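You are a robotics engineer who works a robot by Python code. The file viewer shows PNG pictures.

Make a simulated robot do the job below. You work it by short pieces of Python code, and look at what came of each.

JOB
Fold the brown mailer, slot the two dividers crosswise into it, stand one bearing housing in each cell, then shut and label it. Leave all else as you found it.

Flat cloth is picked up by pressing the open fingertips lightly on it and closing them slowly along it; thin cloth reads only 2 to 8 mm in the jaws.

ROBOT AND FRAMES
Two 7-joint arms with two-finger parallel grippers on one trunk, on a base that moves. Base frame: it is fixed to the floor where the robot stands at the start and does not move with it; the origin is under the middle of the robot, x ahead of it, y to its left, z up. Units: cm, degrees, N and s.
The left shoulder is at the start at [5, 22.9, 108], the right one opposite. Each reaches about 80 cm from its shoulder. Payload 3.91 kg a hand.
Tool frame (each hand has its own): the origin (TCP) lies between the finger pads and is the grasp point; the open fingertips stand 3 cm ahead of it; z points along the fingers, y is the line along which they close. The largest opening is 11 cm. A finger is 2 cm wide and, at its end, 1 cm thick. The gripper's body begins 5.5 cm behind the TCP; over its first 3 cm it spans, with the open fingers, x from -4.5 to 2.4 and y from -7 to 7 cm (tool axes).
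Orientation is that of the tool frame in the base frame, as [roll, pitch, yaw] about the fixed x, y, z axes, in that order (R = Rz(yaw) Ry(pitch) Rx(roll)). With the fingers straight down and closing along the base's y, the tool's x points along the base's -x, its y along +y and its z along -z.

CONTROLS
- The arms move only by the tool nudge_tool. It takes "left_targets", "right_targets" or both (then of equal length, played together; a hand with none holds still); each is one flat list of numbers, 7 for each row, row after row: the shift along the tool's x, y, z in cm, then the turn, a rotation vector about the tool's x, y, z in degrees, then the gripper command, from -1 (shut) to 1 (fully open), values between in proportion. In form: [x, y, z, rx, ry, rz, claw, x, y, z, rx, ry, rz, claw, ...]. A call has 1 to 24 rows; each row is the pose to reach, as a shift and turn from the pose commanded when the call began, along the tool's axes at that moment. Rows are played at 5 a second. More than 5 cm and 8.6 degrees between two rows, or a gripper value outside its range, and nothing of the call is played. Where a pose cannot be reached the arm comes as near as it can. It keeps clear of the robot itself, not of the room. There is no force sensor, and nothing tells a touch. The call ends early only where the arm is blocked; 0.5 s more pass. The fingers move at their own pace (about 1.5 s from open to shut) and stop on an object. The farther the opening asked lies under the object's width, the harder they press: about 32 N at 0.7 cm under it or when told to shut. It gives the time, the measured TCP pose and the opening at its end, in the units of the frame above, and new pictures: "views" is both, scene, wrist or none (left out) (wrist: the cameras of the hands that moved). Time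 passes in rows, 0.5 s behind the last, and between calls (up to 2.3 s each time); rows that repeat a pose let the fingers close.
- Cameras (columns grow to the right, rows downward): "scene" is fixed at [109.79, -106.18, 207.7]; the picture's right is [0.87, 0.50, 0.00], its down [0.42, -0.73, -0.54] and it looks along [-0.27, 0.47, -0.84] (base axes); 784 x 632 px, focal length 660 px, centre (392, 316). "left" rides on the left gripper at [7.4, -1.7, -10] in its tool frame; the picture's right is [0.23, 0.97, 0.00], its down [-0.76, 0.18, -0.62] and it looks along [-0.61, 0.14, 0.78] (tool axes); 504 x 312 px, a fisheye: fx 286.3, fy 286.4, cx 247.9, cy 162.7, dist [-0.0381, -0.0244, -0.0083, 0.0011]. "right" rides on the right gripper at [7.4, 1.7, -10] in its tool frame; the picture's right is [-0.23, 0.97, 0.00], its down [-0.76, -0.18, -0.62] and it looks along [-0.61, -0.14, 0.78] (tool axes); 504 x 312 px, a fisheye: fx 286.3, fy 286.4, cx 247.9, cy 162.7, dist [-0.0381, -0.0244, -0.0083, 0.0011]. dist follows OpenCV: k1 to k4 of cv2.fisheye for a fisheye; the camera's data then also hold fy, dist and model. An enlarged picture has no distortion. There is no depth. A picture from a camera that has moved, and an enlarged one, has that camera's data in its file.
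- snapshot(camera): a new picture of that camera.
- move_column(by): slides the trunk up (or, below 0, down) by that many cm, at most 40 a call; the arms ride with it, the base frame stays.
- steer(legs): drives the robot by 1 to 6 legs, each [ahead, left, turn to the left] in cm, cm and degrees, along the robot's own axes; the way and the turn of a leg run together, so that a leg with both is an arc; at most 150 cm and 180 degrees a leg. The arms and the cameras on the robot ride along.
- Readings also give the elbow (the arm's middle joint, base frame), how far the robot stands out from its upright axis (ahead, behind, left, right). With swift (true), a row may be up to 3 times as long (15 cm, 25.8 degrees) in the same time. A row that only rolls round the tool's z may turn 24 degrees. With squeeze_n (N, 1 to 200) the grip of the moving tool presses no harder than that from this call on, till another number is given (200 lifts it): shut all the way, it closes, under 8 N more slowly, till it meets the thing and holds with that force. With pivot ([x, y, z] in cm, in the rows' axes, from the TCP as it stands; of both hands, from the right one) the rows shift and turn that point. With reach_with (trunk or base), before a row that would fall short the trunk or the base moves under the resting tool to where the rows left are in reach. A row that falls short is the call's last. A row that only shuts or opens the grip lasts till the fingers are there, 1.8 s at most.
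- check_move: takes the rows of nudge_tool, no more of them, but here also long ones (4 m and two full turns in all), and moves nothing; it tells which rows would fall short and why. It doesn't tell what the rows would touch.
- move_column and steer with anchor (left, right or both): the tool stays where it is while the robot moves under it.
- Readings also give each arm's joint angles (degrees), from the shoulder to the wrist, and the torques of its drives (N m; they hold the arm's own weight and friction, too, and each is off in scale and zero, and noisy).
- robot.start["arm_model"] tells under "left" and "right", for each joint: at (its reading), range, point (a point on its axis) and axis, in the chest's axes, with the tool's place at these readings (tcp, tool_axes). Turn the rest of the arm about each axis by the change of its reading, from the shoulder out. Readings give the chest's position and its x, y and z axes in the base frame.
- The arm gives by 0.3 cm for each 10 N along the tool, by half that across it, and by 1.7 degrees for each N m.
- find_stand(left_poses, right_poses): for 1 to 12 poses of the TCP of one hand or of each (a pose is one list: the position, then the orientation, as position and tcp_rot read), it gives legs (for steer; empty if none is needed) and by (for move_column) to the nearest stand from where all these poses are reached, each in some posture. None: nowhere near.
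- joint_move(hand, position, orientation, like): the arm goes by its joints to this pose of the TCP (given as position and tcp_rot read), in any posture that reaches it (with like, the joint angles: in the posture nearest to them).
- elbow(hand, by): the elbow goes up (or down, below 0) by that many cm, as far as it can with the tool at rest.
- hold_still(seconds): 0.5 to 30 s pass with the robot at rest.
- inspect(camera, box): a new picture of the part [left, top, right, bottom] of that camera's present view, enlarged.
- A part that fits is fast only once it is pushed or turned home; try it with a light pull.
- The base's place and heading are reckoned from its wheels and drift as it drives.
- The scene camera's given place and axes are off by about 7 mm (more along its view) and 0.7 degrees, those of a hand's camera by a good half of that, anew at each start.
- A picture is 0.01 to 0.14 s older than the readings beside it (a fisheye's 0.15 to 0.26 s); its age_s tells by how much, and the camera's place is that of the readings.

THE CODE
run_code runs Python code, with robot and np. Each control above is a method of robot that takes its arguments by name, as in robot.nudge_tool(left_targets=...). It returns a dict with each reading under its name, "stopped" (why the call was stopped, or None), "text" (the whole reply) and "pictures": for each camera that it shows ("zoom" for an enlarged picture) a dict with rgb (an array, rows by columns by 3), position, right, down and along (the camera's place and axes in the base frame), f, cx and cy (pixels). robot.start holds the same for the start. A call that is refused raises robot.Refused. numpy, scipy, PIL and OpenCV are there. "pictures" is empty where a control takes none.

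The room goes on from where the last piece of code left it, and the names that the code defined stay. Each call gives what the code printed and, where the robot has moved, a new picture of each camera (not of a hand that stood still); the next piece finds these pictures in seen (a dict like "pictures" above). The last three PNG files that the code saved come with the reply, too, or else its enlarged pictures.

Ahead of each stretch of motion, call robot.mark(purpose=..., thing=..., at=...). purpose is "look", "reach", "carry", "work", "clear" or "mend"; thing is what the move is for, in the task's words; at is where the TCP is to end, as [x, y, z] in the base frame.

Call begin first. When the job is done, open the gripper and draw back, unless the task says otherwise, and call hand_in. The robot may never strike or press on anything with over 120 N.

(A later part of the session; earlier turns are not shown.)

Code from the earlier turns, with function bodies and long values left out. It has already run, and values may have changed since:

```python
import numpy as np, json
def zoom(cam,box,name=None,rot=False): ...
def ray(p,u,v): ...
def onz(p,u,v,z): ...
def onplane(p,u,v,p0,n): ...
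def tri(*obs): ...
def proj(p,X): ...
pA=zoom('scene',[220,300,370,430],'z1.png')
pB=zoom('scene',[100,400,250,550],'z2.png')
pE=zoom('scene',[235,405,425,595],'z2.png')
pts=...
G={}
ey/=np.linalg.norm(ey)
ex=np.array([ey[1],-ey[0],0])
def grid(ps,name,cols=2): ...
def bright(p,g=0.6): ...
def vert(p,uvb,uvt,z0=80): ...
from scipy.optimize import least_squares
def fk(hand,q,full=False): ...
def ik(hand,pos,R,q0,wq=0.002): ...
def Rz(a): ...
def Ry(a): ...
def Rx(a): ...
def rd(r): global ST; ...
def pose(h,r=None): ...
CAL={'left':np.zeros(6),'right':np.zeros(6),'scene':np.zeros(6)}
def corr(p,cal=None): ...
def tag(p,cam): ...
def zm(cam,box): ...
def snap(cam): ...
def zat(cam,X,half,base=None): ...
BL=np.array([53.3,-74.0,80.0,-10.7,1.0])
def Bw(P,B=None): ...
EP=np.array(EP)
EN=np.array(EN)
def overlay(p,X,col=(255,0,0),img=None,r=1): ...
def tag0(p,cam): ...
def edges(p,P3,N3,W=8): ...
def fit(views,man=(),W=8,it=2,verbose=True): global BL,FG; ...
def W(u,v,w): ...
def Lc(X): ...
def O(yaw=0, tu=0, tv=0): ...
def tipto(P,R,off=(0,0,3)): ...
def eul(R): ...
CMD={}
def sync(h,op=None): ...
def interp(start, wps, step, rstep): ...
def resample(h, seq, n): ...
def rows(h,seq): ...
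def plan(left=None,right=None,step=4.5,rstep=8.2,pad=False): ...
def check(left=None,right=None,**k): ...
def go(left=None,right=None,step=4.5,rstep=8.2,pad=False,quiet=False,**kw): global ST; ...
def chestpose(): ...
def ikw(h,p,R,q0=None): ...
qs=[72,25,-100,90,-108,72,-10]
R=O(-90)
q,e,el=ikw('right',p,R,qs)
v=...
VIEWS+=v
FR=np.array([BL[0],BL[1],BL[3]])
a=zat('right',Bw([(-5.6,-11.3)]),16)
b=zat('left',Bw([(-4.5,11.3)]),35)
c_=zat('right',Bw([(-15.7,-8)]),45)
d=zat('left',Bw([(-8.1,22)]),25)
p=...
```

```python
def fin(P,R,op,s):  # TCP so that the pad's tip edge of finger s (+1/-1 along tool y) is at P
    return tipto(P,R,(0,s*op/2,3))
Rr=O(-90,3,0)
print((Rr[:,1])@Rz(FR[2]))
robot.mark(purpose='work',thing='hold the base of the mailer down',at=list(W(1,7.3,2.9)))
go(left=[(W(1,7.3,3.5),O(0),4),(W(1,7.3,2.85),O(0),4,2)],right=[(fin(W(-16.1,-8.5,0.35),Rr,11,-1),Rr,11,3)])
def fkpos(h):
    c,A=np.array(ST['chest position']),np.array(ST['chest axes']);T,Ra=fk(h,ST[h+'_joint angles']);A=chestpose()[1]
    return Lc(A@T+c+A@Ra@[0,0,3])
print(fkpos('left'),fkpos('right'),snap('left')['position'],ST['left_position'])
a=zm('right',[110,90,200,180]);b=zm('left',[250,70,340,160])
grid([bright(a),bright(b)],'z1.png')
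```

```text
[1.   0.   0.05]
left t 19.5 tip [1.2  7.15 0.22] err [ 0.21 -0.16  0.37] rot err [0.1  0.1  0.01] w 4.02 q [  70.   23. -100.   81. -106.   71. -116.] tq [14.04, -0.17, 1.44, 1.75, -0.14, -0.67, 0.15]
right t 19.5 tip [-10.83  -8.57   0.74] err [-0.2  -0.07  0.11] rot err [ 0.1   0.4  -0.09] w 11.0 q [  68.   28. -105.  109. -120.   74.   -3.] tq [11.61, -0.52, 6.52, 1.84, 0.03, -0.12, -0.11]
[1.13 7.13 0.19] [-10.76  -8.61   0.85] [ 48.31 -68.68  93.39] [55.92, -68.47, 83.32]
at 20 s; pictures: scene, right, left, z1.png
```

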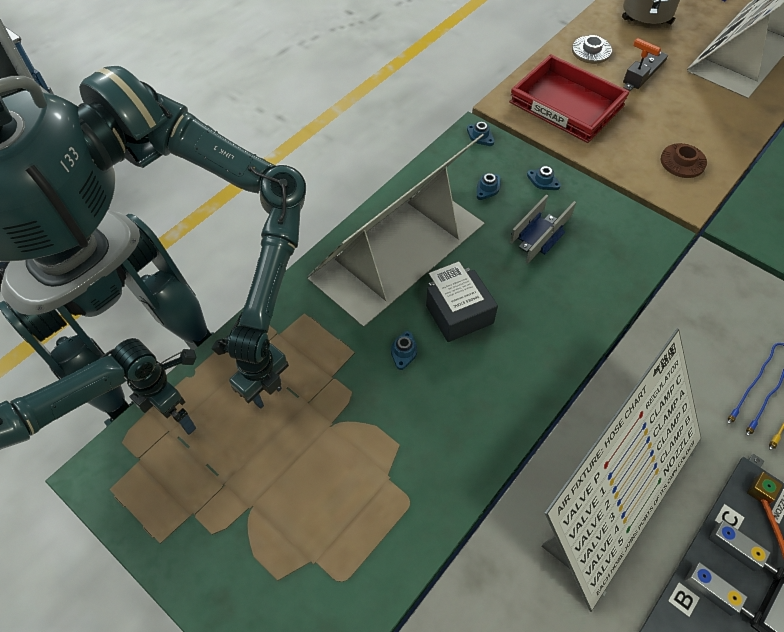

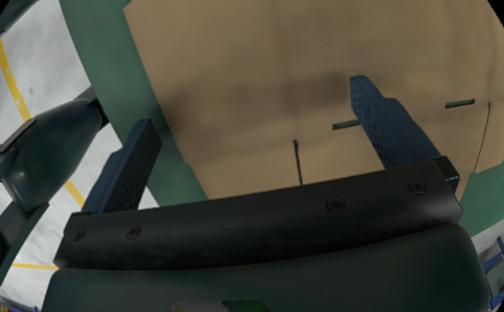

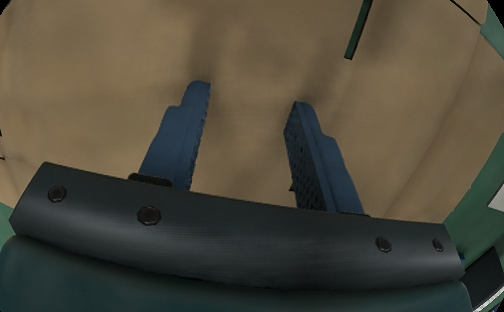

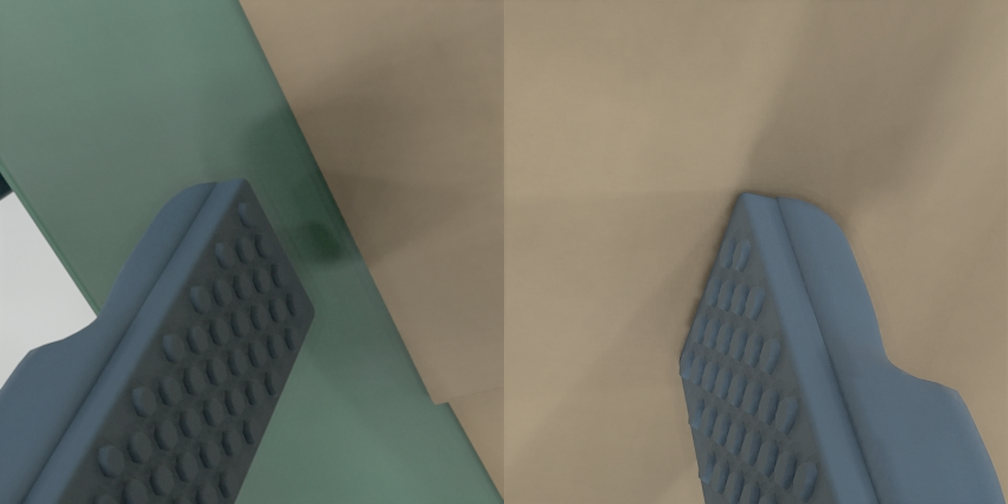

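```python
ZT=80.0
CMD['right'][0]=CMD['right'][0]+Rz(FR[2])@[-0.18,-0.1,0.11];CMD['left'][0]=CMD['left'][0]+Rz(FR[2])@[0.16,-0.2,0]
robot.mark(purpose='work',thing='catch the edge of the front wall',at=list(W(-10.5,-8.5,3.3)))
Pf=fin(W(-16.0,-8.6,0.03),Rr,11,-1)
go(right=[(Pf,Rr,11,2),(Pf,Rr,4,1)],squeeze_n=4)
print(fkpos('right'))
a=zm('right',[110,90,200,180]);b=zm('right',[310,50,400,140])
grid([bright(a),bright(b)],'z1.png')
```

```text
right t 25.4 tip [-10.37  -8.57   0.44] err [0.14 0.03 0.13] rot err [-0.1  -0.    0.01] w 4.1 q [  68.   27. -105.  107. -121.   73.   -3.] tq [10.91, 0.52, 6.5, 1.56, -0.12, -0.2, -0.14]
[-10.24  -8.6    0.51]
at 25 s; pictures: scene, right, z1.png
```

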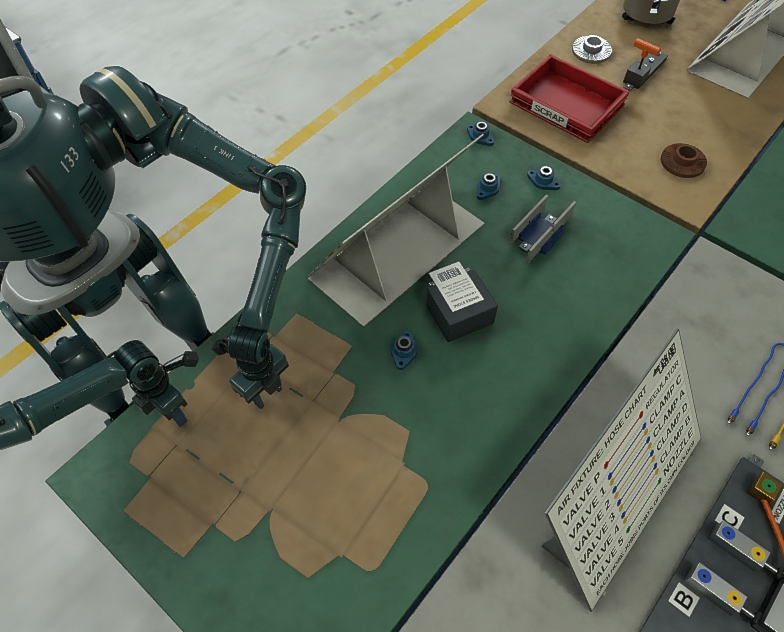

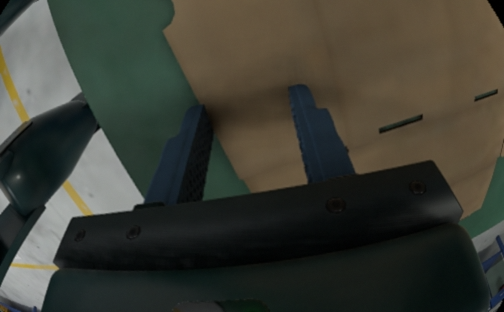

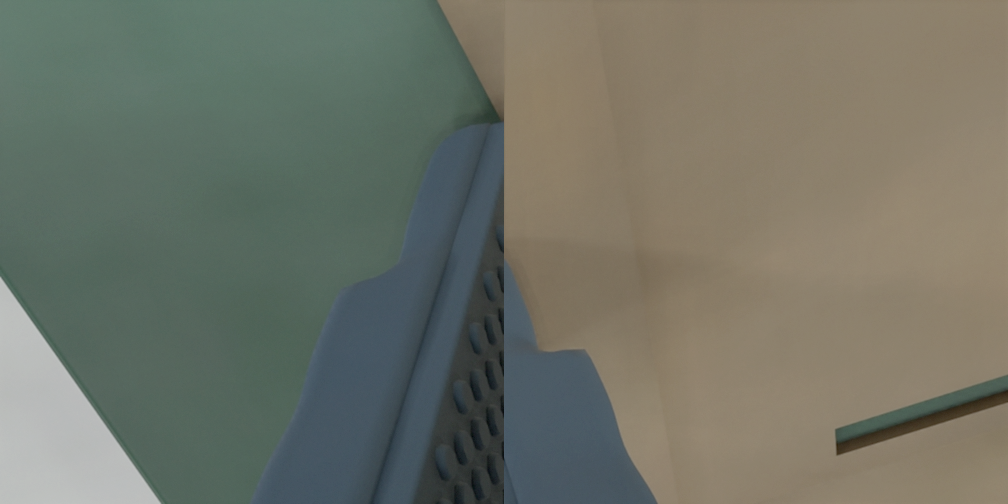

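```python
BL0=BL.copy();BL0[2]=80.3
sv=[tag(p,'scene') for p in(pA,pB,pE)]
def fit_scene():
    obs=[(tag(p,'scene'),Bw([[ (G[n]-np.array([53.72,-72.97,80]))@ex,(G[n]-np.array([53.72,-72.97,80]))@ey]],BL0)[0],uv) for k,(p,d) in pts.items() for n,uv in d.items()]
    def f(x): return np.r_[np.concatenate([(proj(corr(p,{'scene':x}),X)[0]-uv)/3 for p,X,uv in obs]),x[:3]/0.8,x[3:]/1.5]
    s=least_squares(f,np.zeros(6));CAL['scene']=s.x;print('scene',s.x,np.abs(s.fun).max())
fit_scene()
def fitpose(views,B0,sel=None,Ws=(14,6)):
    B=np.array(B0,float);idx=np.arange(len(EP)) if sel is None else np.where(sel)[0]
    for Wd in Ws:
        E=[]
        for p in views:
            e=edges(p,Bw(EP[idx],B),np.c_[EN[idx],0*idx]@Rz(B[3]).T,Wd)
            if e: E.append((corr(p),idx[[x[0] for x in e]],np.array([x[1] for x in e]),np.array([x[2] for x in e])))
        def f(x): return np.concatenate([((proj(p,Bw(EP[ii],[x[0],x[1],B[2],x[2],B[4]]))-uv)*n).sum(1) for p,ii,uv,n in E])
        s=least_squares(f,B[[0,1,3]],loss='cauchy',f_scale=1.5);B[[0,1,3]]=s.x
    print('pose',B,'n',len(s.fun),'med',np.median(abs(s.fun)).round(2));return B
sc=snap('scene')
a=onz(corr(sc),184,556,80.3);b=onz(corr(sc),352,345,80.3)
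yaw=np.degrees(np.arctan2(*(b-a)[1::-1]))-90;c=(a+b)/2-Rz(yaw)@[7.9,0,0]
s1=zm('scene',[110,300,440,590]);s2=zm('scene',[110,400,260,570]);s3=zm('scene',[250,400,440,590])
BL=fitpose([s1,s2,s3],[c[0],c[1],80.3,yaw,BL0[4]])
v=[zm('right',[150,20,290,200]),zm('right',[330,0,504,170]),zm('right',[180,85,240,145])]
fitpose(v[:2],BL)
grid([overlay(s1,Bw(EP))]+[overlay(p,Bw(EP),img=bright(p)) for p in v],'z1.png')
```

```text
scene [-0.07  0.04 -0.17 -0.84 -2.   -0.83] 1.3318836856599978
pose [ 55.32 -75.65  80.3   -3.63   0.99] n 481 med 0.39
pose [ 55.36 -75.37  80.3   -3.76   0.99] n 54 med 0.15
at 25 s; pictures: z1.png
```

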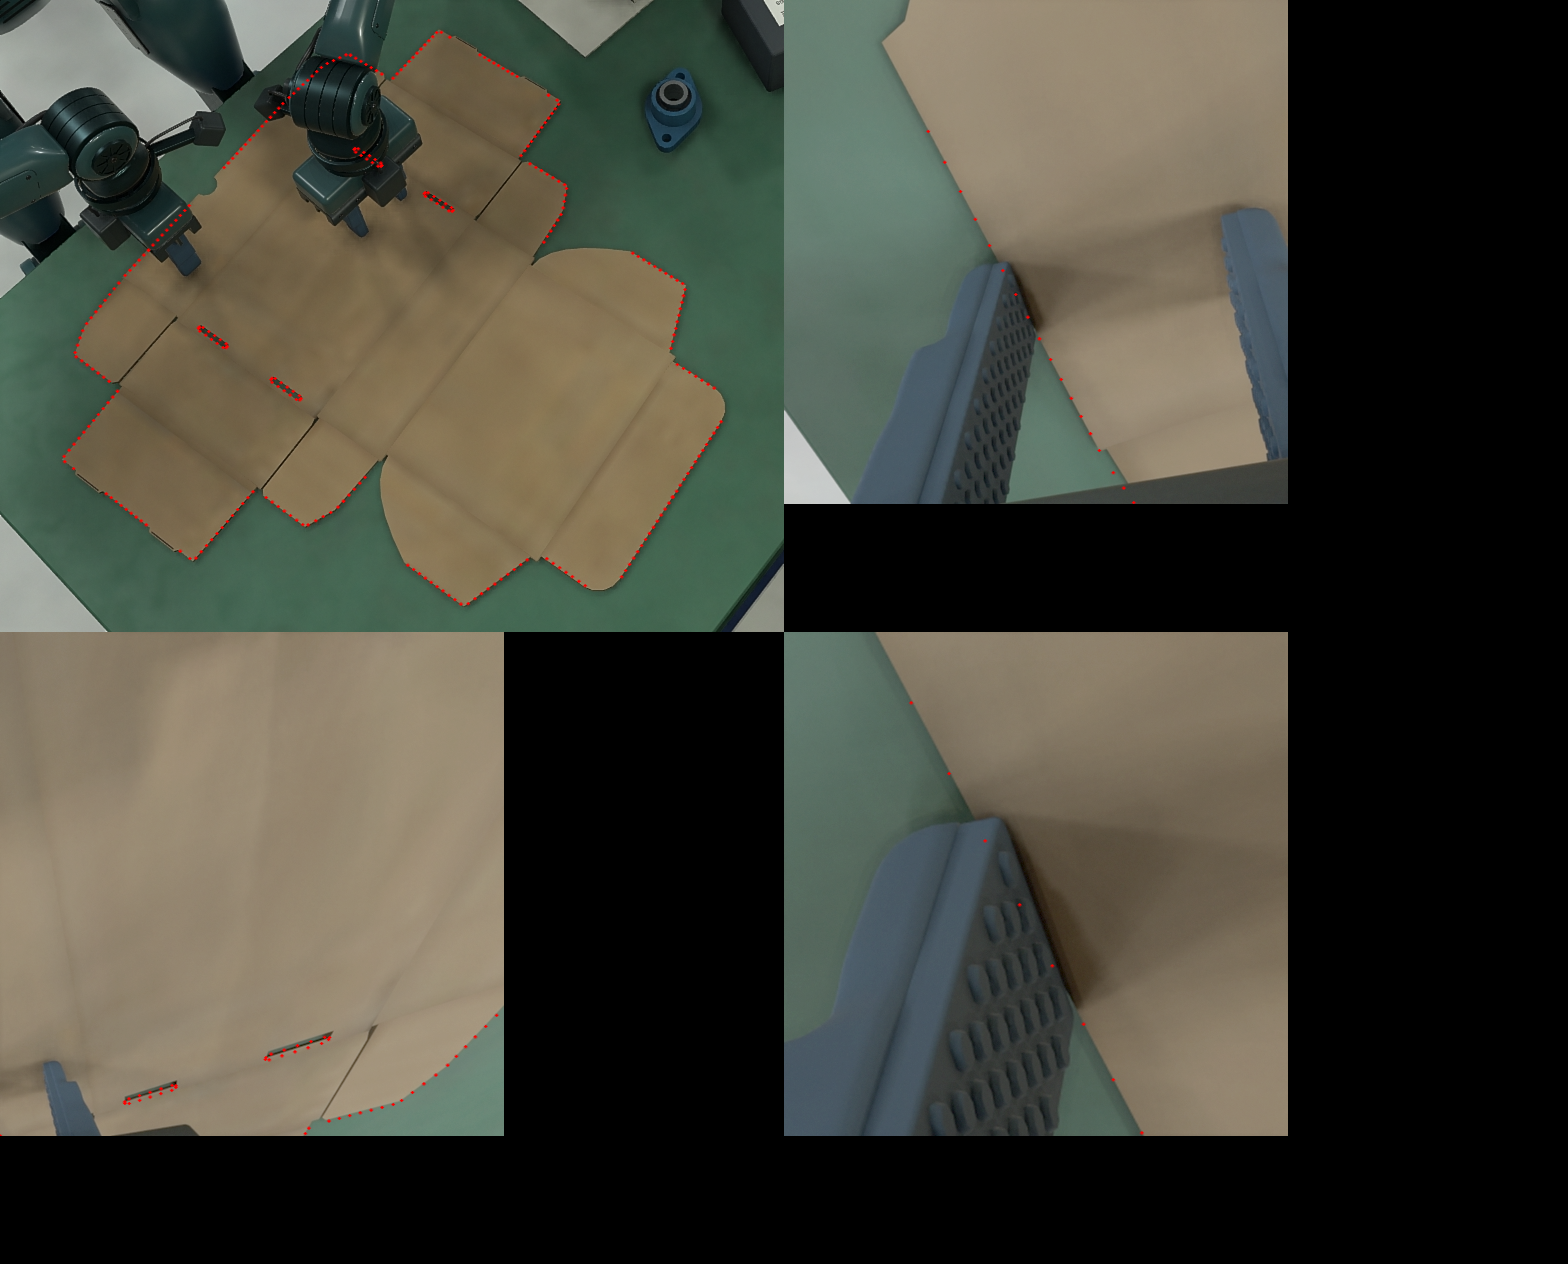

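```python
print('left tip old frame',Lc(pose('left')[0]))
BL=np.array([55.35,-75.45,80.3,-3.72,0.9911]);FR=BL[[0,1,3]].copy()
Rr=O(-90,3,0)
pl=CMD['left'][0].copy();pl[2]=83.3-0.85
robot.mark(purpose='mend',thing='catch the edge of the front wall again',at=list(W(-11.4,-7.5,3.2)))
P1=fin(W(-15.9,-7.6,0.7),Rr,9,-1);P2=fin(W(-15.9,-7.6,-0.03),Rr,9,-1)
go(left=[(pl,None,4,2)],right=[(P1,Rr,9,3),(P1,Rr,9,2),(P2,Rr,9,2)],squeeze_n=30,pad=True)
def finger(h,s):
    p,R=pose(h);return Lc(p+R@[0,s*ST[h+'_width']/2,3])
print(finger('right',-1),fkpos('right'))
a=zm('right',[125,85,215,175])
grid([overlay(a,Bw(EP),img=bright(a))],'z1.png',1)
```

```text
left tip old frame [1.24 7.14 3.23]
left t 27.0 tip [0.15 6.99 0.23] err [0.07 0.03 0.78] rot err [-0.12 -0.19  0.1 ] w 4.06 q [  70.   23. -100.   81. -107.   71. -116.] tq [7.42, -1.03, -0.66, 1.34, 0.17, -0.36, 0.06]
right t 27.0 tip [-11.41  -7.62   0.39] err [-0.01 -0.02  0.19] rot err [-0.1   0.   -0.18] w 9.08 q [  70.   27. -106.  104. -118.   70.  -13.] tq [10.29, -0.68, 5.85, 1.02, -0.2, -0.41, -0.12]
[-15.95  -7.61   0.16] [-11.44  -7.6    0.33]
at 27 s; pictures: scene, right, z1.png
```

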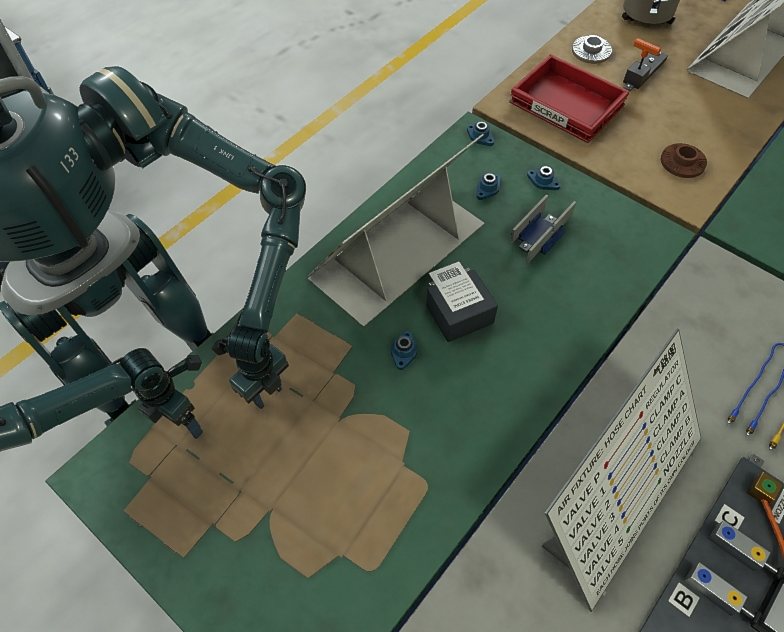

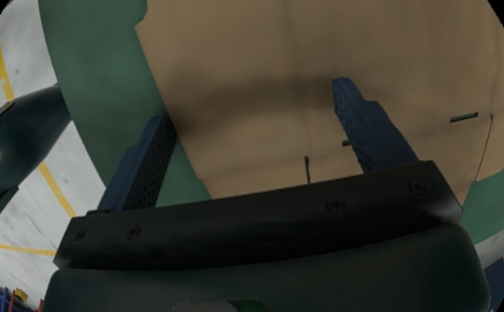

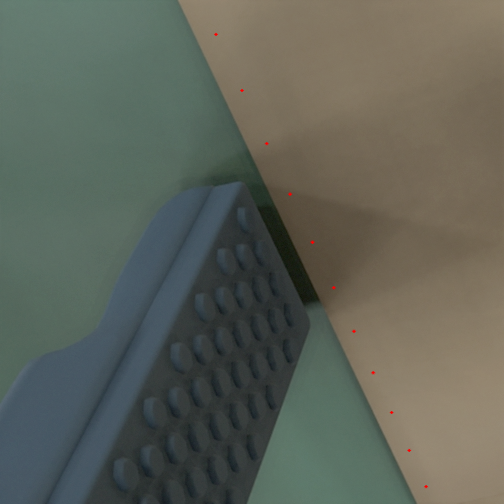

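```python
robot.mark(purpose='work',thing='catch the edge of the front wall',at=list(CMD['right'][0]))
go(right=[(None,None,7.4,1)],squeeze_n=3)
print(finger('right',-1),fkpos('right'))
a=zm('right',[125,85,215,175])
grid([overlay(a,Bw(EP),img=bright(a))],'z1.png',1)
```

```text
right t 32.2 tip [-11.6   -7.49   0.25] err [-0.16  0.09  0.05] rot err [0.3  0.6  0.02] w 8.0 q [  70.   27. -106.  104. -117.   70.  -14.] tq [13.58, 0.4, 7.41, 0.06, -1.12, -0.52, -0.12]
[-15.6   -7.49   0.09] [-11.8   -7.53   0.19]
at 33 s; pictures: scene, right, z1.png
```

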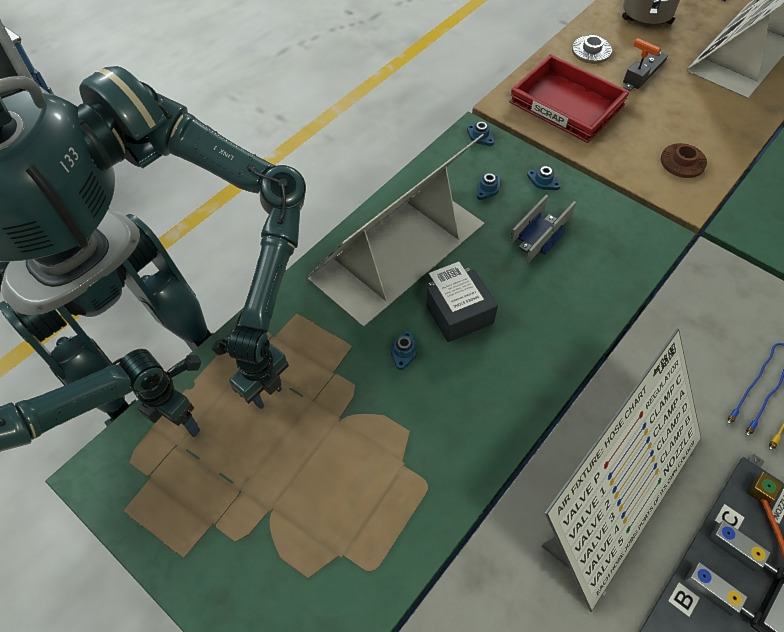

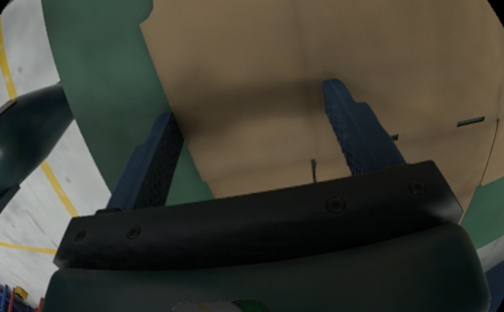

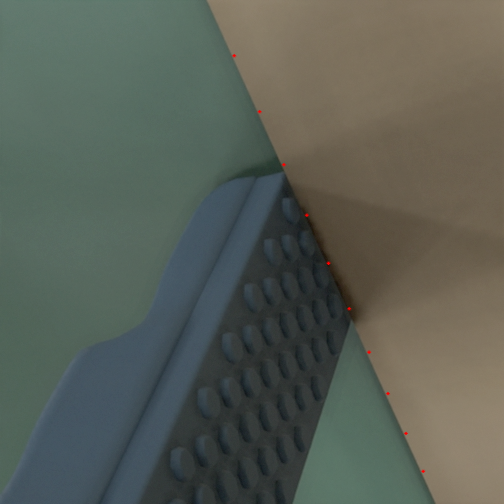

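```python
robot.mark(purpose='work',thing='fold up the front wall',at=list(W(-9.4,-7.5,8.6)))
p0=CMD['right'][0].copy();CMD['right'][2]=5.6
wp=[(p0+Rz(FR[2])@[0.9*7*(1-np.cos(np.radians(a))),0,7*np.sin(np.radians(a))],Rr,5.6) for a in(2,5,9,14,20,26,32,38,44,50)]
go(right=wp)
print(finger('right',-1))
a=zm('right',[100,20,320,210]);s1=zm('scene',[100,330,280,500])
grid([bright(a),s1],'z1.png',2)
```

```text
right t 36.2 tip [-8.93 -7.52  5.38] err [ 0.21  0.08 -0.18] rot err [-0.   -0.3  -0.08] w 5.72 q [  75.   27. -102.  104. -111.   75.  -16.] tq [12.31, 0.02, 7.09, 1.09, -0.04, -0.19, -0.11]
[-11.78  -7.51   5.22]
at 36 s; pictures: scene, right, z1.png
```

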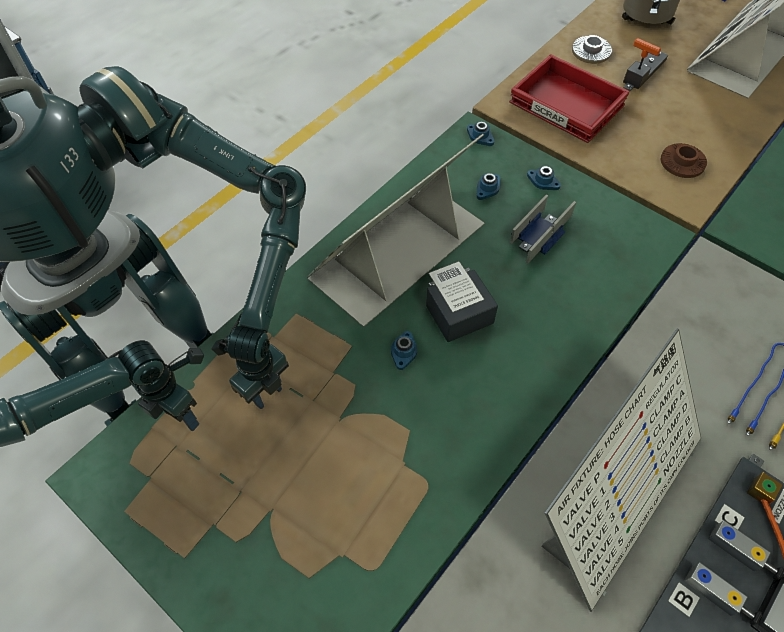

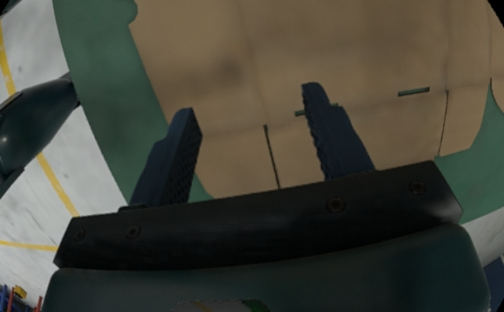

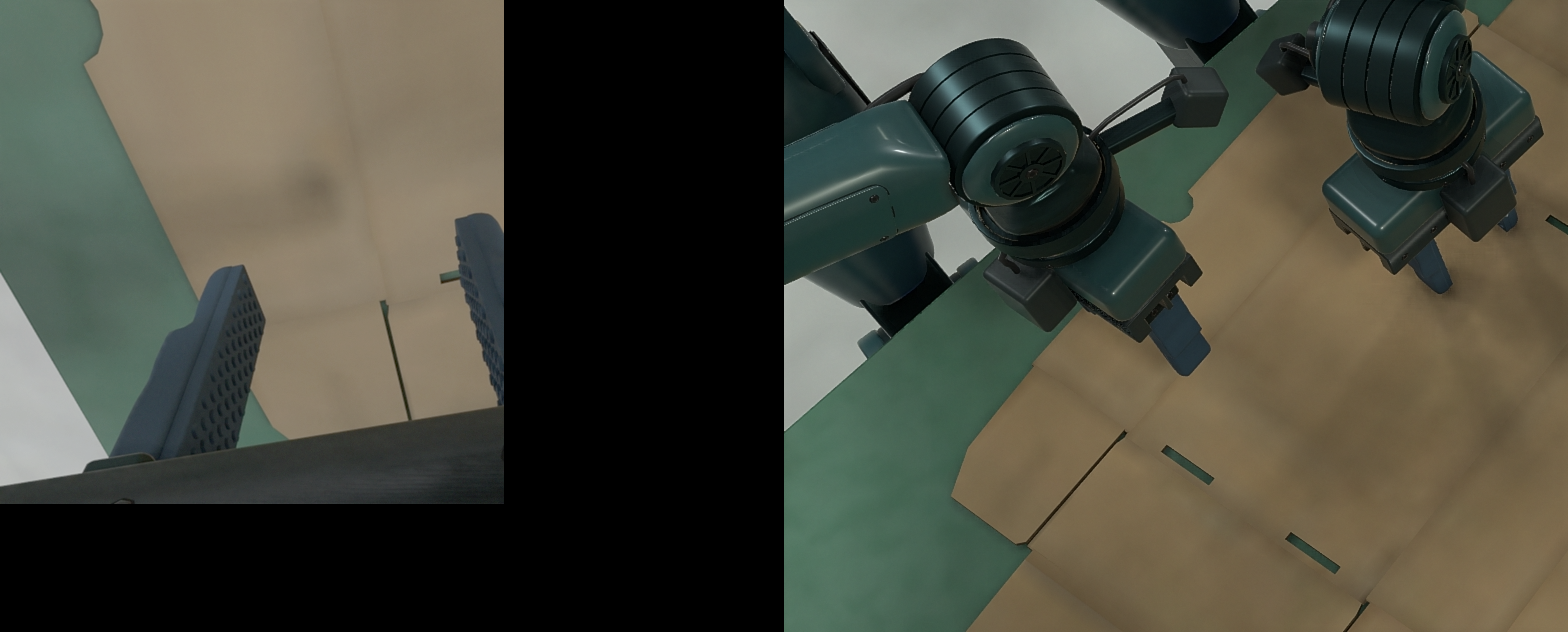

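```python
s1=zm('scene',[110,300,440,590]);s2=zm('scene',[110,400,260,570]);s3=zm('scene',[250,400,440,590])
Bn=fitpose([s1,s2,s3],BL,sel=EP[:,0]>-8.5)
s4=zm('scene',[120,400,200,485])
a=zm('right',[100,0,240,130])
grid([overlay(s4,Bw(EP,Bn)),overlay(a,Bw(EP),img=bright(a))],'z1.png',2)
print(ST['text'])
```

```text
pose [ 55.38 -75.68  80.3   -3.36   0.99] n 419 med 0.32
clock: 36.2
left_position: [55.96, -68.51, 83.23]
left_tcp_rot: [-180.0, 0.3, 169.5]
left_width: 4.06
left_joint angles: [70.0, 22.6, -99.5, 81.3, -106.7, 70.7, -115.7]
left_joint torques: [7.72, -0.39, -0.79, 1.54, 0.22, -0.14, 0.02]
left_elbow: [46.63, -41.79, 112.76]
right_position: [45.78, -82.36, 88.38]
right_tcp_rot: [176.7, 0.0, 86.2]
right_width: 5.72
right_joint angles: [75.3, 27.3, -102.0, 104.5, -111.0, 74.7, -16.4]
right_joint torques: [12.31, 0.02, 7.09, 1.09, -0.04, -0.19, -0.11]
right_elbow: [32.79, -108.86, 115.4]
right joints allow a turn about the tool's z of: [230.0, -160.0]
trunk travel left (down, up): [-45.0, 5.3]
robot x, y, heading: [8.23, -67.42, -12.0]
stands out: [51.5, 29.5, 39.6, 41.5]
chest position: [8.02, -67.41, 123.03]
chest axes: [[0.9788, -0.2047, 0.0013], [0.2047, 0.9788, 0.0002], [-0.0013, 0.0001, 1.0]]
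at 36 s; pictures: z1.png
```

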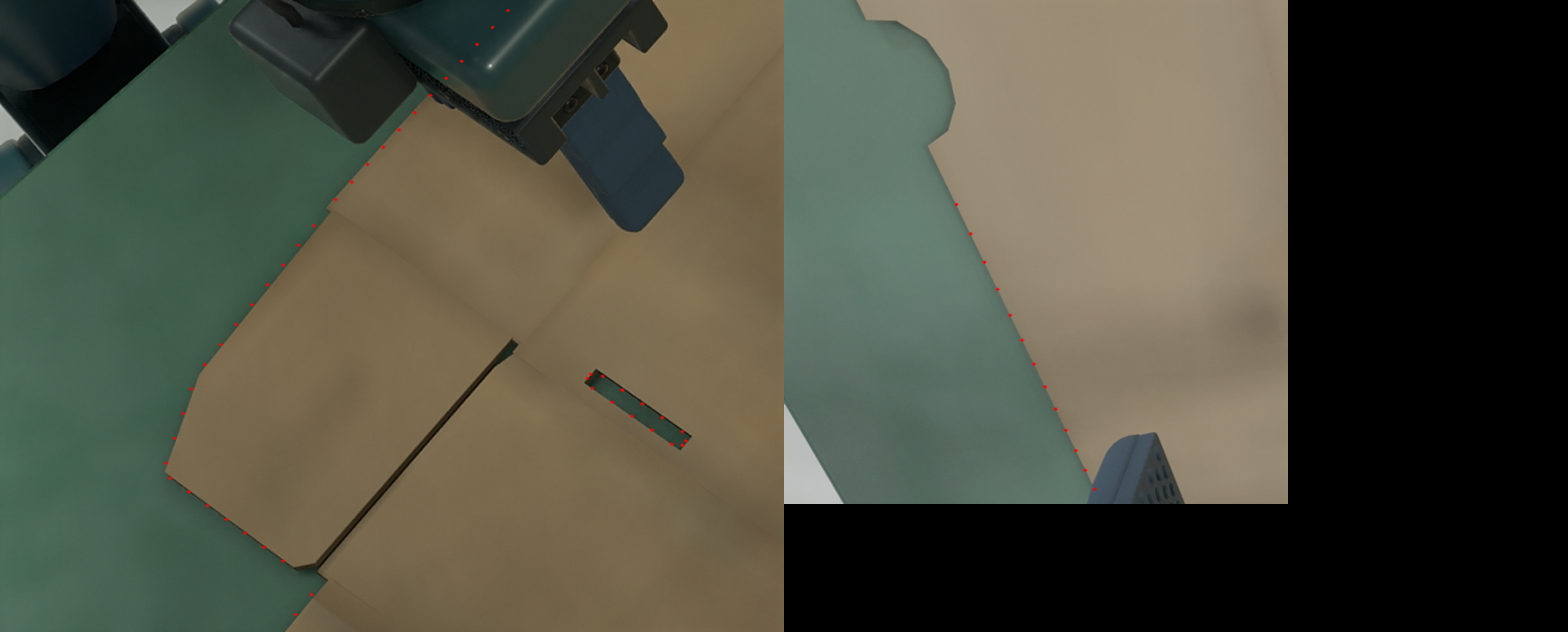

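```python
Rr=O(-90,5,0)
robot.mark(purpose='mend',thing='catch the edge of the front wall again',at=list(W(-10,-7,4.8)))
F=lambda u,w:(fin(W(u,-7.3,w),Rr,11,-1),Rr,11)
go(right=[F(-14.5,3)+(2,),F(-16.0,1.0)+(2,),F(-16.0,-0.15)+(2,),F(-14.95,-0.15)+(3,)],squeeze_n=200)
print(finger('right',-1),fkpos('right'))
a=zm('right',[110,85,200,175])
grid([overlay(a,Bw(EP),img=bright(a))],'z1.png',1)
```

```text
right t 38.3 tip [-10.01  -7.24   0.39] err [-0.45  0.05  0.07] rot err [0.1  1.7  0.12] w 11.01 q [  70.   25. -105.  101. -116.   70.  -16.] tq [15.63, 0.26, 9.21, -2.53, -2.67, -1.26, -0.09]
[-15.5   -7.25   0.08] [-10.16  -7.21   0.34]
at 38 s; pictures: scene, right, z1.png
```

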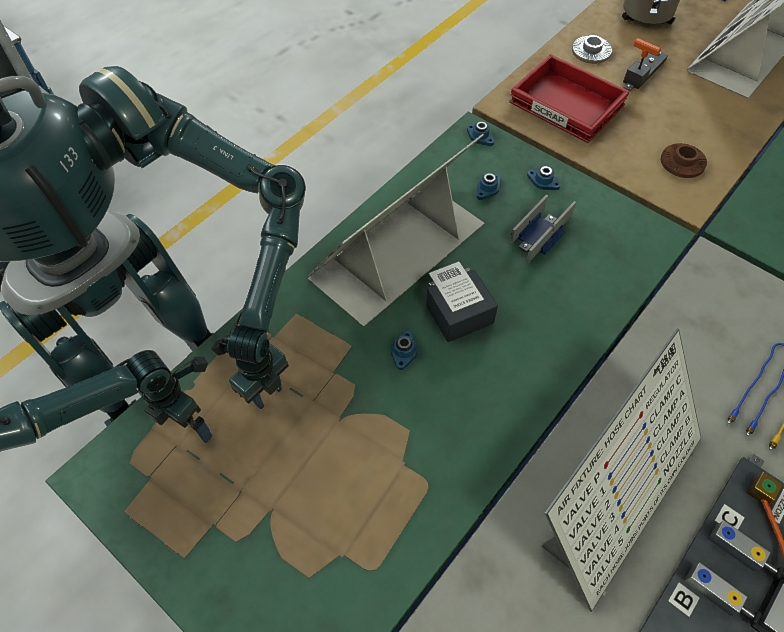

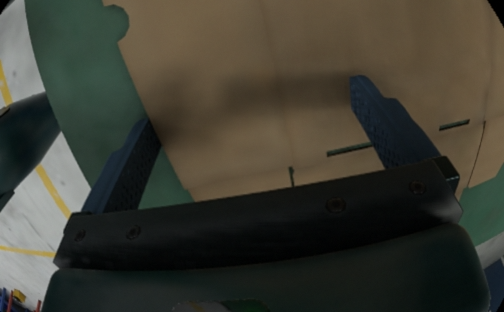

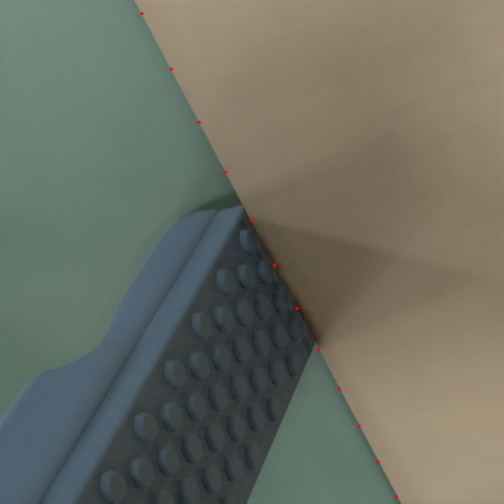

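```python
robot.mark(purpose='work',thing='fold up the front wall',at=list(W(-9.3,-7.3,5.2)))
def Farc(a,r=6.37): return F(-8.58-r*np.cos(np.radians(a)),-0.15+7*np.sin(np.radians(a)))
go(right=[Farc(a) for a in(1.5,3,5,7.5,10,13,16)])
print(finger('right',-1),fkpos('right'))
a=zm('right',[110,85,200,175]);s1=zm('scene',[100,330,280,500])
grid([overlay(a,Bw(EP),img=bright(a)),overlay(s1,Bw(EP))],'z1.png',2)
```

```text
right t 40.2 tip [-9.09 -7.2   1.96] err [ 0.14  0.1  -0.3 ] rot err [0.1  0.2  0.02] w 10.98 q [  72.   26. -104.  102. -116.   72.  -15.] tq [12.86, 0.25, 7.05, 1.24, -0.05, -0.19, -0.09]
[-14.56  -7.2    1.5 ] [-8.85 -7.2   2.17]
at 40 s; pictures: scene, right, z1.png
```

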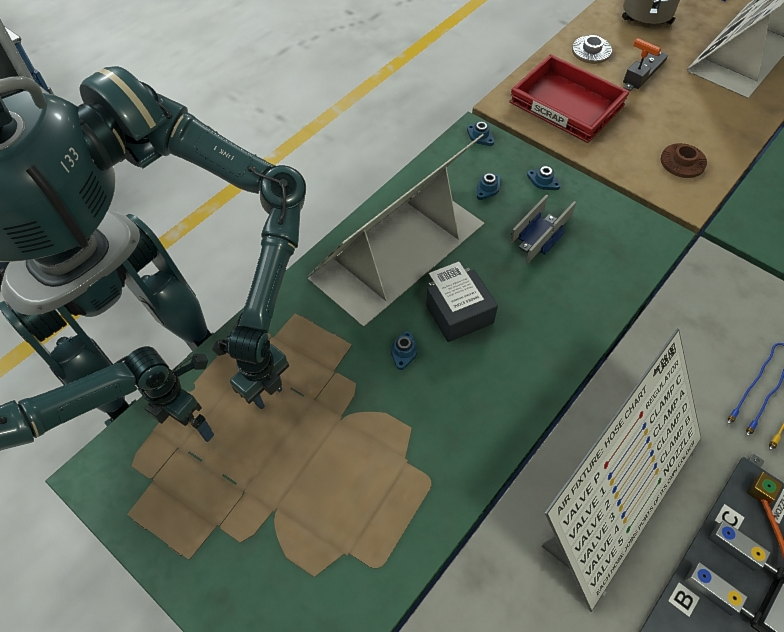

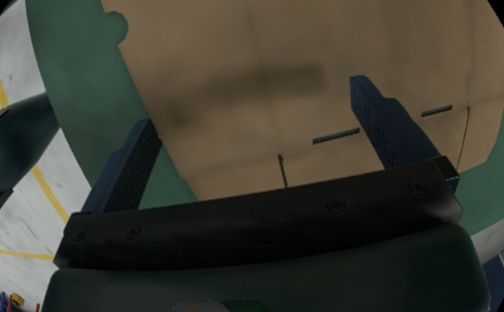

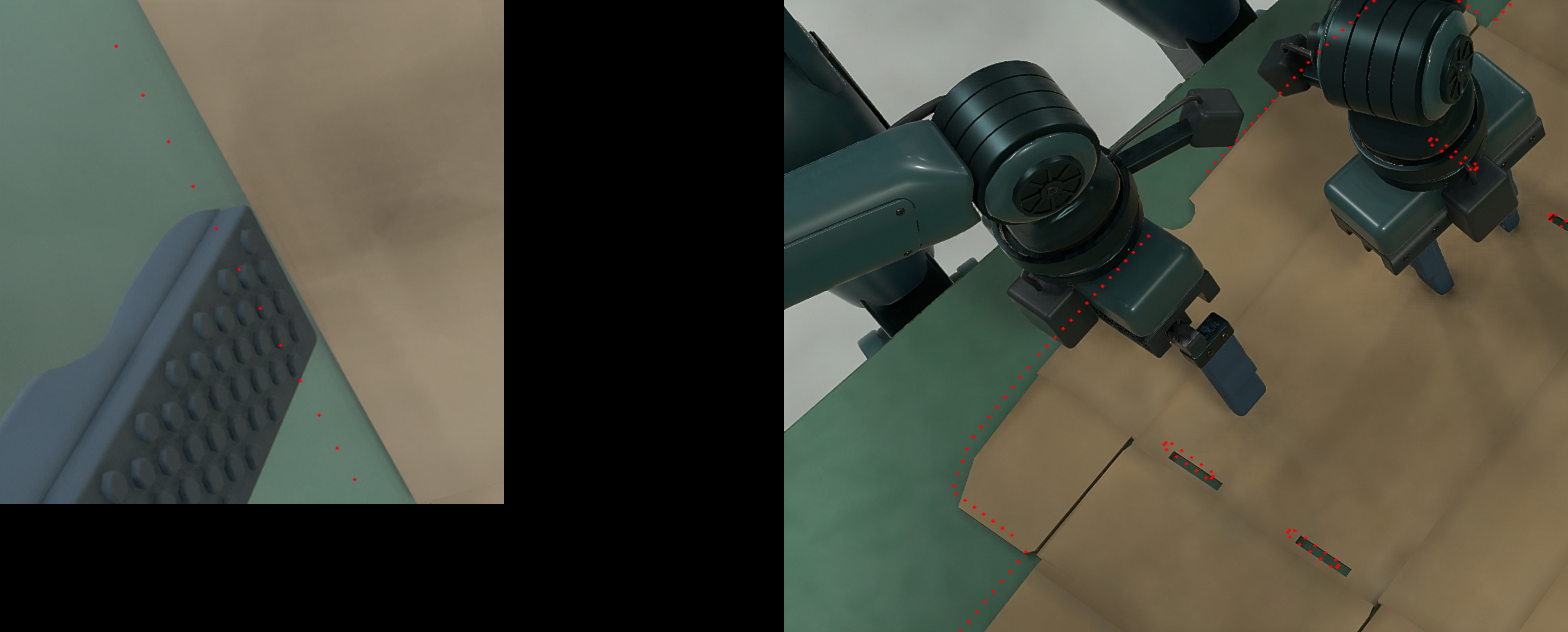

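```python
s1=zm('scene',[110,300,440,590]);s2=zm('scene',[110,400,260,570]);s3=zm('scene',[250,400,440,590])
BL=fitpose([s1,s2,s3],BL);FR=BL[[0,1,3]].copy()
t1=zm('scene',[20,440,110,530]);t2=zm('scene',[440,90,510,150]);t3=zm('scene',[140,575,230,632]);t4=zm('right',[0,0,140,200])
grid([t1,t2,t3,t4],'z1.png',2)
```

```text
pose [ 55.73 -75.61  80.3   -2.17   0.99] n 480 med 0.38
at 40 s; pictures: z1.png
```

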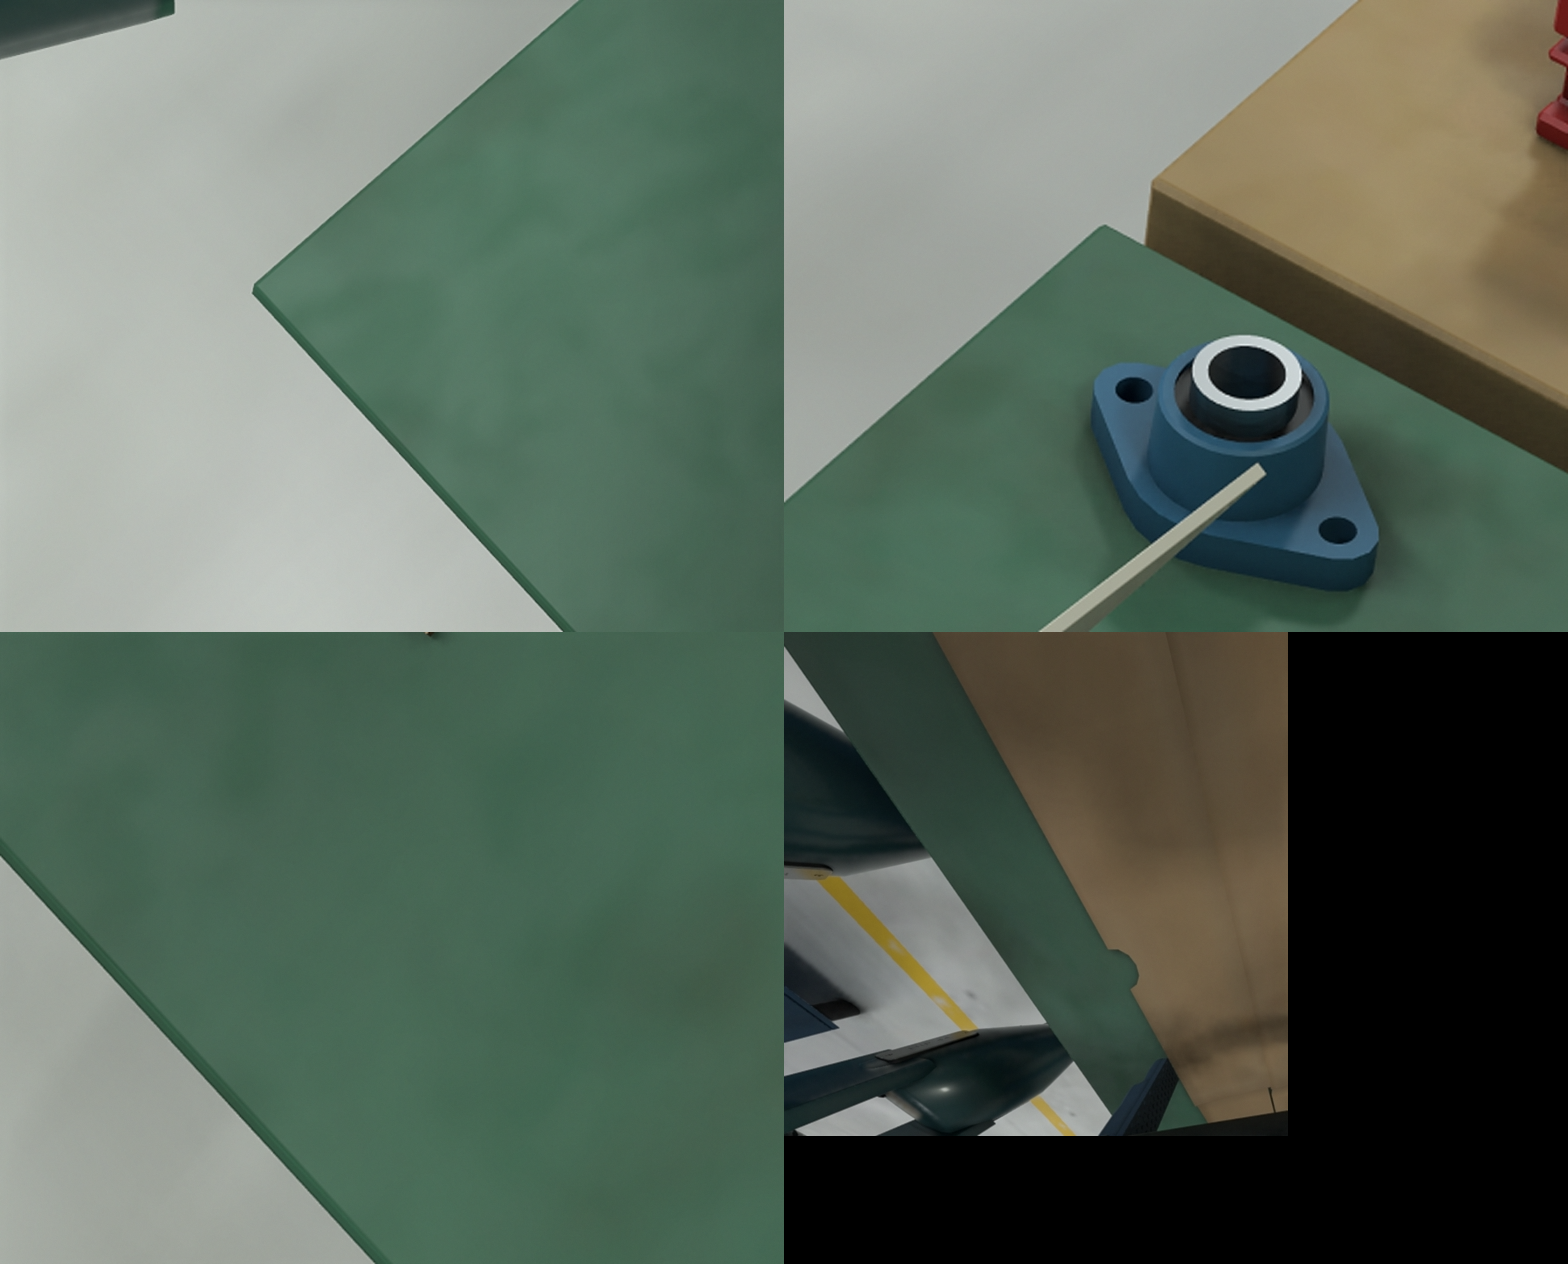

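```python
TC=onz(corr(t1),253,291,79.8);T2=onz(corr(t2),1104-784,226,79.8);T3=onz(corr(t3),376,1263-632,79.7)
tyaw=np.degrees(np.arctan2(*(T2-TC)[1::-1]))-90
print(TC,T2,T3,tyaw,np.degrees(np.arctan2(*(T3-TC)[1::-1])))
def Tb(X): return (np.array(X)-TC)@Rz(tyaw)
def TW(a,b,w=0): return np.r_[(TC+Rz(tyaw)@[a,b,0])[:2],ZT+w]
print('edge by right cam',Tb(onz(corr(t4),0,647-632,79.8)),Tb(onz(corr(t4),327,1120-632,79.8)))
print('blank',Tb(BL[:3]),'chest',Tb(chestpose()[0]))
FR_now=FR.copy()
FR_new=np.r_[TW(5.2,14)[:2],tyaw]
FR=FR_new
def show(h,name,tip,R,off=(0,0,3),q0=None):
    q,e,el=ikw(h,tipto(W(*tip),R,off),R,q0);print(h,name,q.round(0),round(e,2),'elbow',el.round(0))
show('right','front0',(-14.5,-8,-1),O(-90,40,0),(0,-4,3))
show('right','front0diag',(-14.5,-8,-1),O(-90,30,20),(0,-4,3))
show('right','front90',(-8.9,-8,5),O(-90),(0,-4,3))
for yaw in(0,-90,-180):
    show('right','wing0',(21,-14,-1.5),O(yaw,0,40));show('right','wing0b',(21,-14,-1.5),O(yaw,20,35));show('right','wing90',(9.5,-13,13),O(yaw,0,40))
    show('right','side0',(0,-26,-1),O(yaw,0,35))
show('right','pull',(9.3,-23,0),O(-90));show('left','pull',(9.3,20.6,0),O(0));show('left','pin',(0,3,0),O(0));show('left','side',(-7,26,-1),O(0,0,-35))
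print(Lc(chestpose()[0]))
FR=FR_now
```

```text
[  28.29 -105.26   79.8 ] [52.76 33.17 79.8 ] [  69.26 -112.83   79.7 ] -10.028272169423815 -10.465116165749176
edge by right cam [-0.02 42.26  0.  ] [-0.51 19.93  0.  ]
blank [21.86 33.97  0.5 ] chest [-26.36  33.88  43.29]
right front0 [ -63.    2.   11.  139. -161.   37. -102.] 0.01 elbow [-54.  -4.  27.]
right front0diag [  79.  102. -144.  134. -161.   16.  -20.] 3.4 elbow [-34. -34.  42.]
right front90 [  72.   72. -109.  133. -121.   68.  -24.] 0.0 elbow [-18. -32.  39.]
right wing0 [  42.   45.  -49.   62.  -90.   70. -169.] 6.68 elbow [-12. -24.  27.]
right wing0b [  82.   45. -144.   62. -161.  -34.  -58.] 0.88 elbow [ -6. -25.  38.]
right wing90 [  17.   49.   -5.   91.  -90.   99. -169.] 0.19 elbow [-20. -27.  24.]
right side0 [ -10.   70.  -14.   93.  -90.   67. -169.] 7.65 elbow [-28. -32.  32.]
right wing0 [  56.   29.  -60.   15.  -72.   83. -120.] 0.02 elbow [ -4. -17.  29.]
right wing0b [  39.   51.  -59.   63.  -70.   49. -101.] 0.0 elbow [-14. -27.  28.]
right wing90 [ 63.  74. -81.  90. -55.  68. -90.] 0.0 elbow [-19. -33.  39.]
right side0 [  44.   77.  -86.   72.  -46.   61. -123.] 0.0 elbow [-22. -33.  37.]
right wing0 [ 57.  29. -62.  15. -70.  82. -30.] 0.01 elbow [ -4. -17.  29.]
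right wing0b [ 44.  53. -68.  62. -63.  46. -13.] 0.0 elbow [-13. -27.  29.]
right wing90 [ 70.  74. -89.  90. -53.  66.  -1.] 0.0 elbow [-18. -33.  40.]
right side0 [ 50.  77. -94.  72. -43.  60. -34.] 0.0 elbow [-21. -33.  37.]
right pull [  69.   66. -102.   88.  -98.   59.  -67.] 0.0 elbow [-15. -31.  38.]
left pull [  68.   16. -101.   88. -112.   73. -100.] 0.0 elbow [ 2. 48. 31.]
left pin [  63.  -14. -102.   72. -114.   78.  -87.] 0.0 elbow [-0. 32. 29.]
left side [  43.   54.  -97.  123. -134.   36. -102.] 0.0 elbow [-12.  66.  28.]
[-31.56  19.88  43.09]
at 40 s; pictures: none, as the robot has not moved
```

```python
FR_new=np.r_[TW(11.0,14)[:2],tyaw]
FR=FR_new
show('right','front0',(-14.3,-8,-1.5),O(-90,30,0),(0,-5.5,3))
show('right','front0',(-14.3,-8,-1.5),O(-90,35,0),(0,-5.5,3))
show('right','front90',(-8.9,-8,5),O(-90),(0,-5.5,3))
for yaw in(-90,-135,-180):
    show('right','wing0b',(21,-14,-1.5),O(yaw,20,35));show('right','wing0c',(21,-14,-1.5),O(yaw,28,30));show('right','wing90',(9.5,-13,13),O(yaw,0,40))
show('right','side0',(0,-26,-1),O(-180,0,30),(0,5.5,3));show('right','side0',(0,-26,-1),O(0,0,30),(0,-5.5,3))
show('right','side90',(0,-12,5),O(-180,0,0),(0,5.5,3));show('right','side90',(0,-12,5),O(0,0,0),(0,-5.5,3))
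show('right','pull',(9.3,-23,0),O(-90));show('left','pull',(9.3,20.6,0),O(0));show('left','pin',(0,3,0),O(0));show('left','pin',(-3,3,0),O(0,0,-30));show('left','side',(0,26,-1),O(0,0,-35))
print(Lc(chestpose()[0]))
FR=FR_now
show('right','pull0',(9.5,-23,0),O(-90));show('left','pull0',(9.5,20.8,0),O(0))
print('chart base',Lc([45.98-0.6,-35.94-2.1,80]),Lc([64.59-.6,-40.79-2.1,80]))
```

```text
right front0 [ -38.    8.   11.  136. -161.   69.  -96.] 1.36 elbow [-51.  -7.  18.]
right front0 [ -36.  -20.   23.  136. -161.   67. -125.] 0.59 elbow [-48.   7.  18.]
right front90 [  75.   64. -106.  120. -111.   69.  -31.] 0.0 elbow [-19. -31.  39.]
right wing0b [  48.   38.  -56.   40.  -72.   57. -109.] 0.0 elbow [-14. -22.  27.]
right wing0c [  44.   45.  -60.   56.  -77.   41. -100.] 0.0 elbow [-17. -24.  27.]
right wing90 [ 60.  63. -71.  76. -60.  75. -89.] 0.0 elbow [-20. -30.  36.]
right wing0b [ 49.  38. -58.  40. -70.  56. -64.] 0.0 elbow [-14. -22.  27.]
right wing0c [ 45.  45. -62.  56. -74.  40. -55.] 0.0 elbow [-17. -25.  27.]
right wing90 [ 63.  63. -76.  76. -58.  74. -45.] 0.0 elbow [-20. -30.  37.]
right wing0b [ 50.  39. -61.  40. -68.  55. -20.] 0.0 elbow [-14. -22.  28.]
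right wing0c [ 46.  46. -66.  56. -71.  39. -11.] 0.0 elbow [-17. -25.  28.]
right wing90 [ 67.  64. -81.  76. -56.  73.  -1.] 0.0 elbow [-19. -30.  37.]
right side0 [ 59.  74. -93.  80. -58.  59. -14.] 0.0 elbow [-25. -33.  38.]
right side0 [  13.   67.  -29.   90.  -90.   72. -169.] 4.13 elbow [-29. -31.  31.]
right side90 [  69.   59.  -96.  113. -110.   73.   56.] 0.0 elbow [-17. -29.  36.]
right side90 [  82.   57. -112.  113. -106.   66. -121.] 0.0 elbow [-16. -29.  40.]
right pull [ 68.  57. -97.  73. -95.  63. -74.] 0.0 elbow [-17. -29.  36.]
left pull [  69.   12.  -99.   74. -107.   72. -112.] 0.0 elbow [-3. 46. 32.]
left pin [  65.  -16. -101.   60. -110.   75.  -98.] 0.0 elbow [-6. 31. 30.]
left pin [  54.    6.  -94.   87. -123.   51.  -95.] 0.0 elbow [-7. 43. 25.]
left side [  54.   46.  -95.  103. -101.   37. -128.] 0.0 elbow [-12.  63.  30.]
[-37.36  19.88  43.09]
right pull0 [ 69.  10. -88.  26. -98.  71. -82.] 0.01 elbow [-19. -25.  32.]
left pull0 [  70.   33.  -96.   66.  -99.   68. -135.] 0.0 elbow [-11.  39.  34.]
chart base [-11.76  37.16   0.  ] [ 7.02 33.01  0.  ]
at 40 s; pictures: none, as the robot has not moved
```

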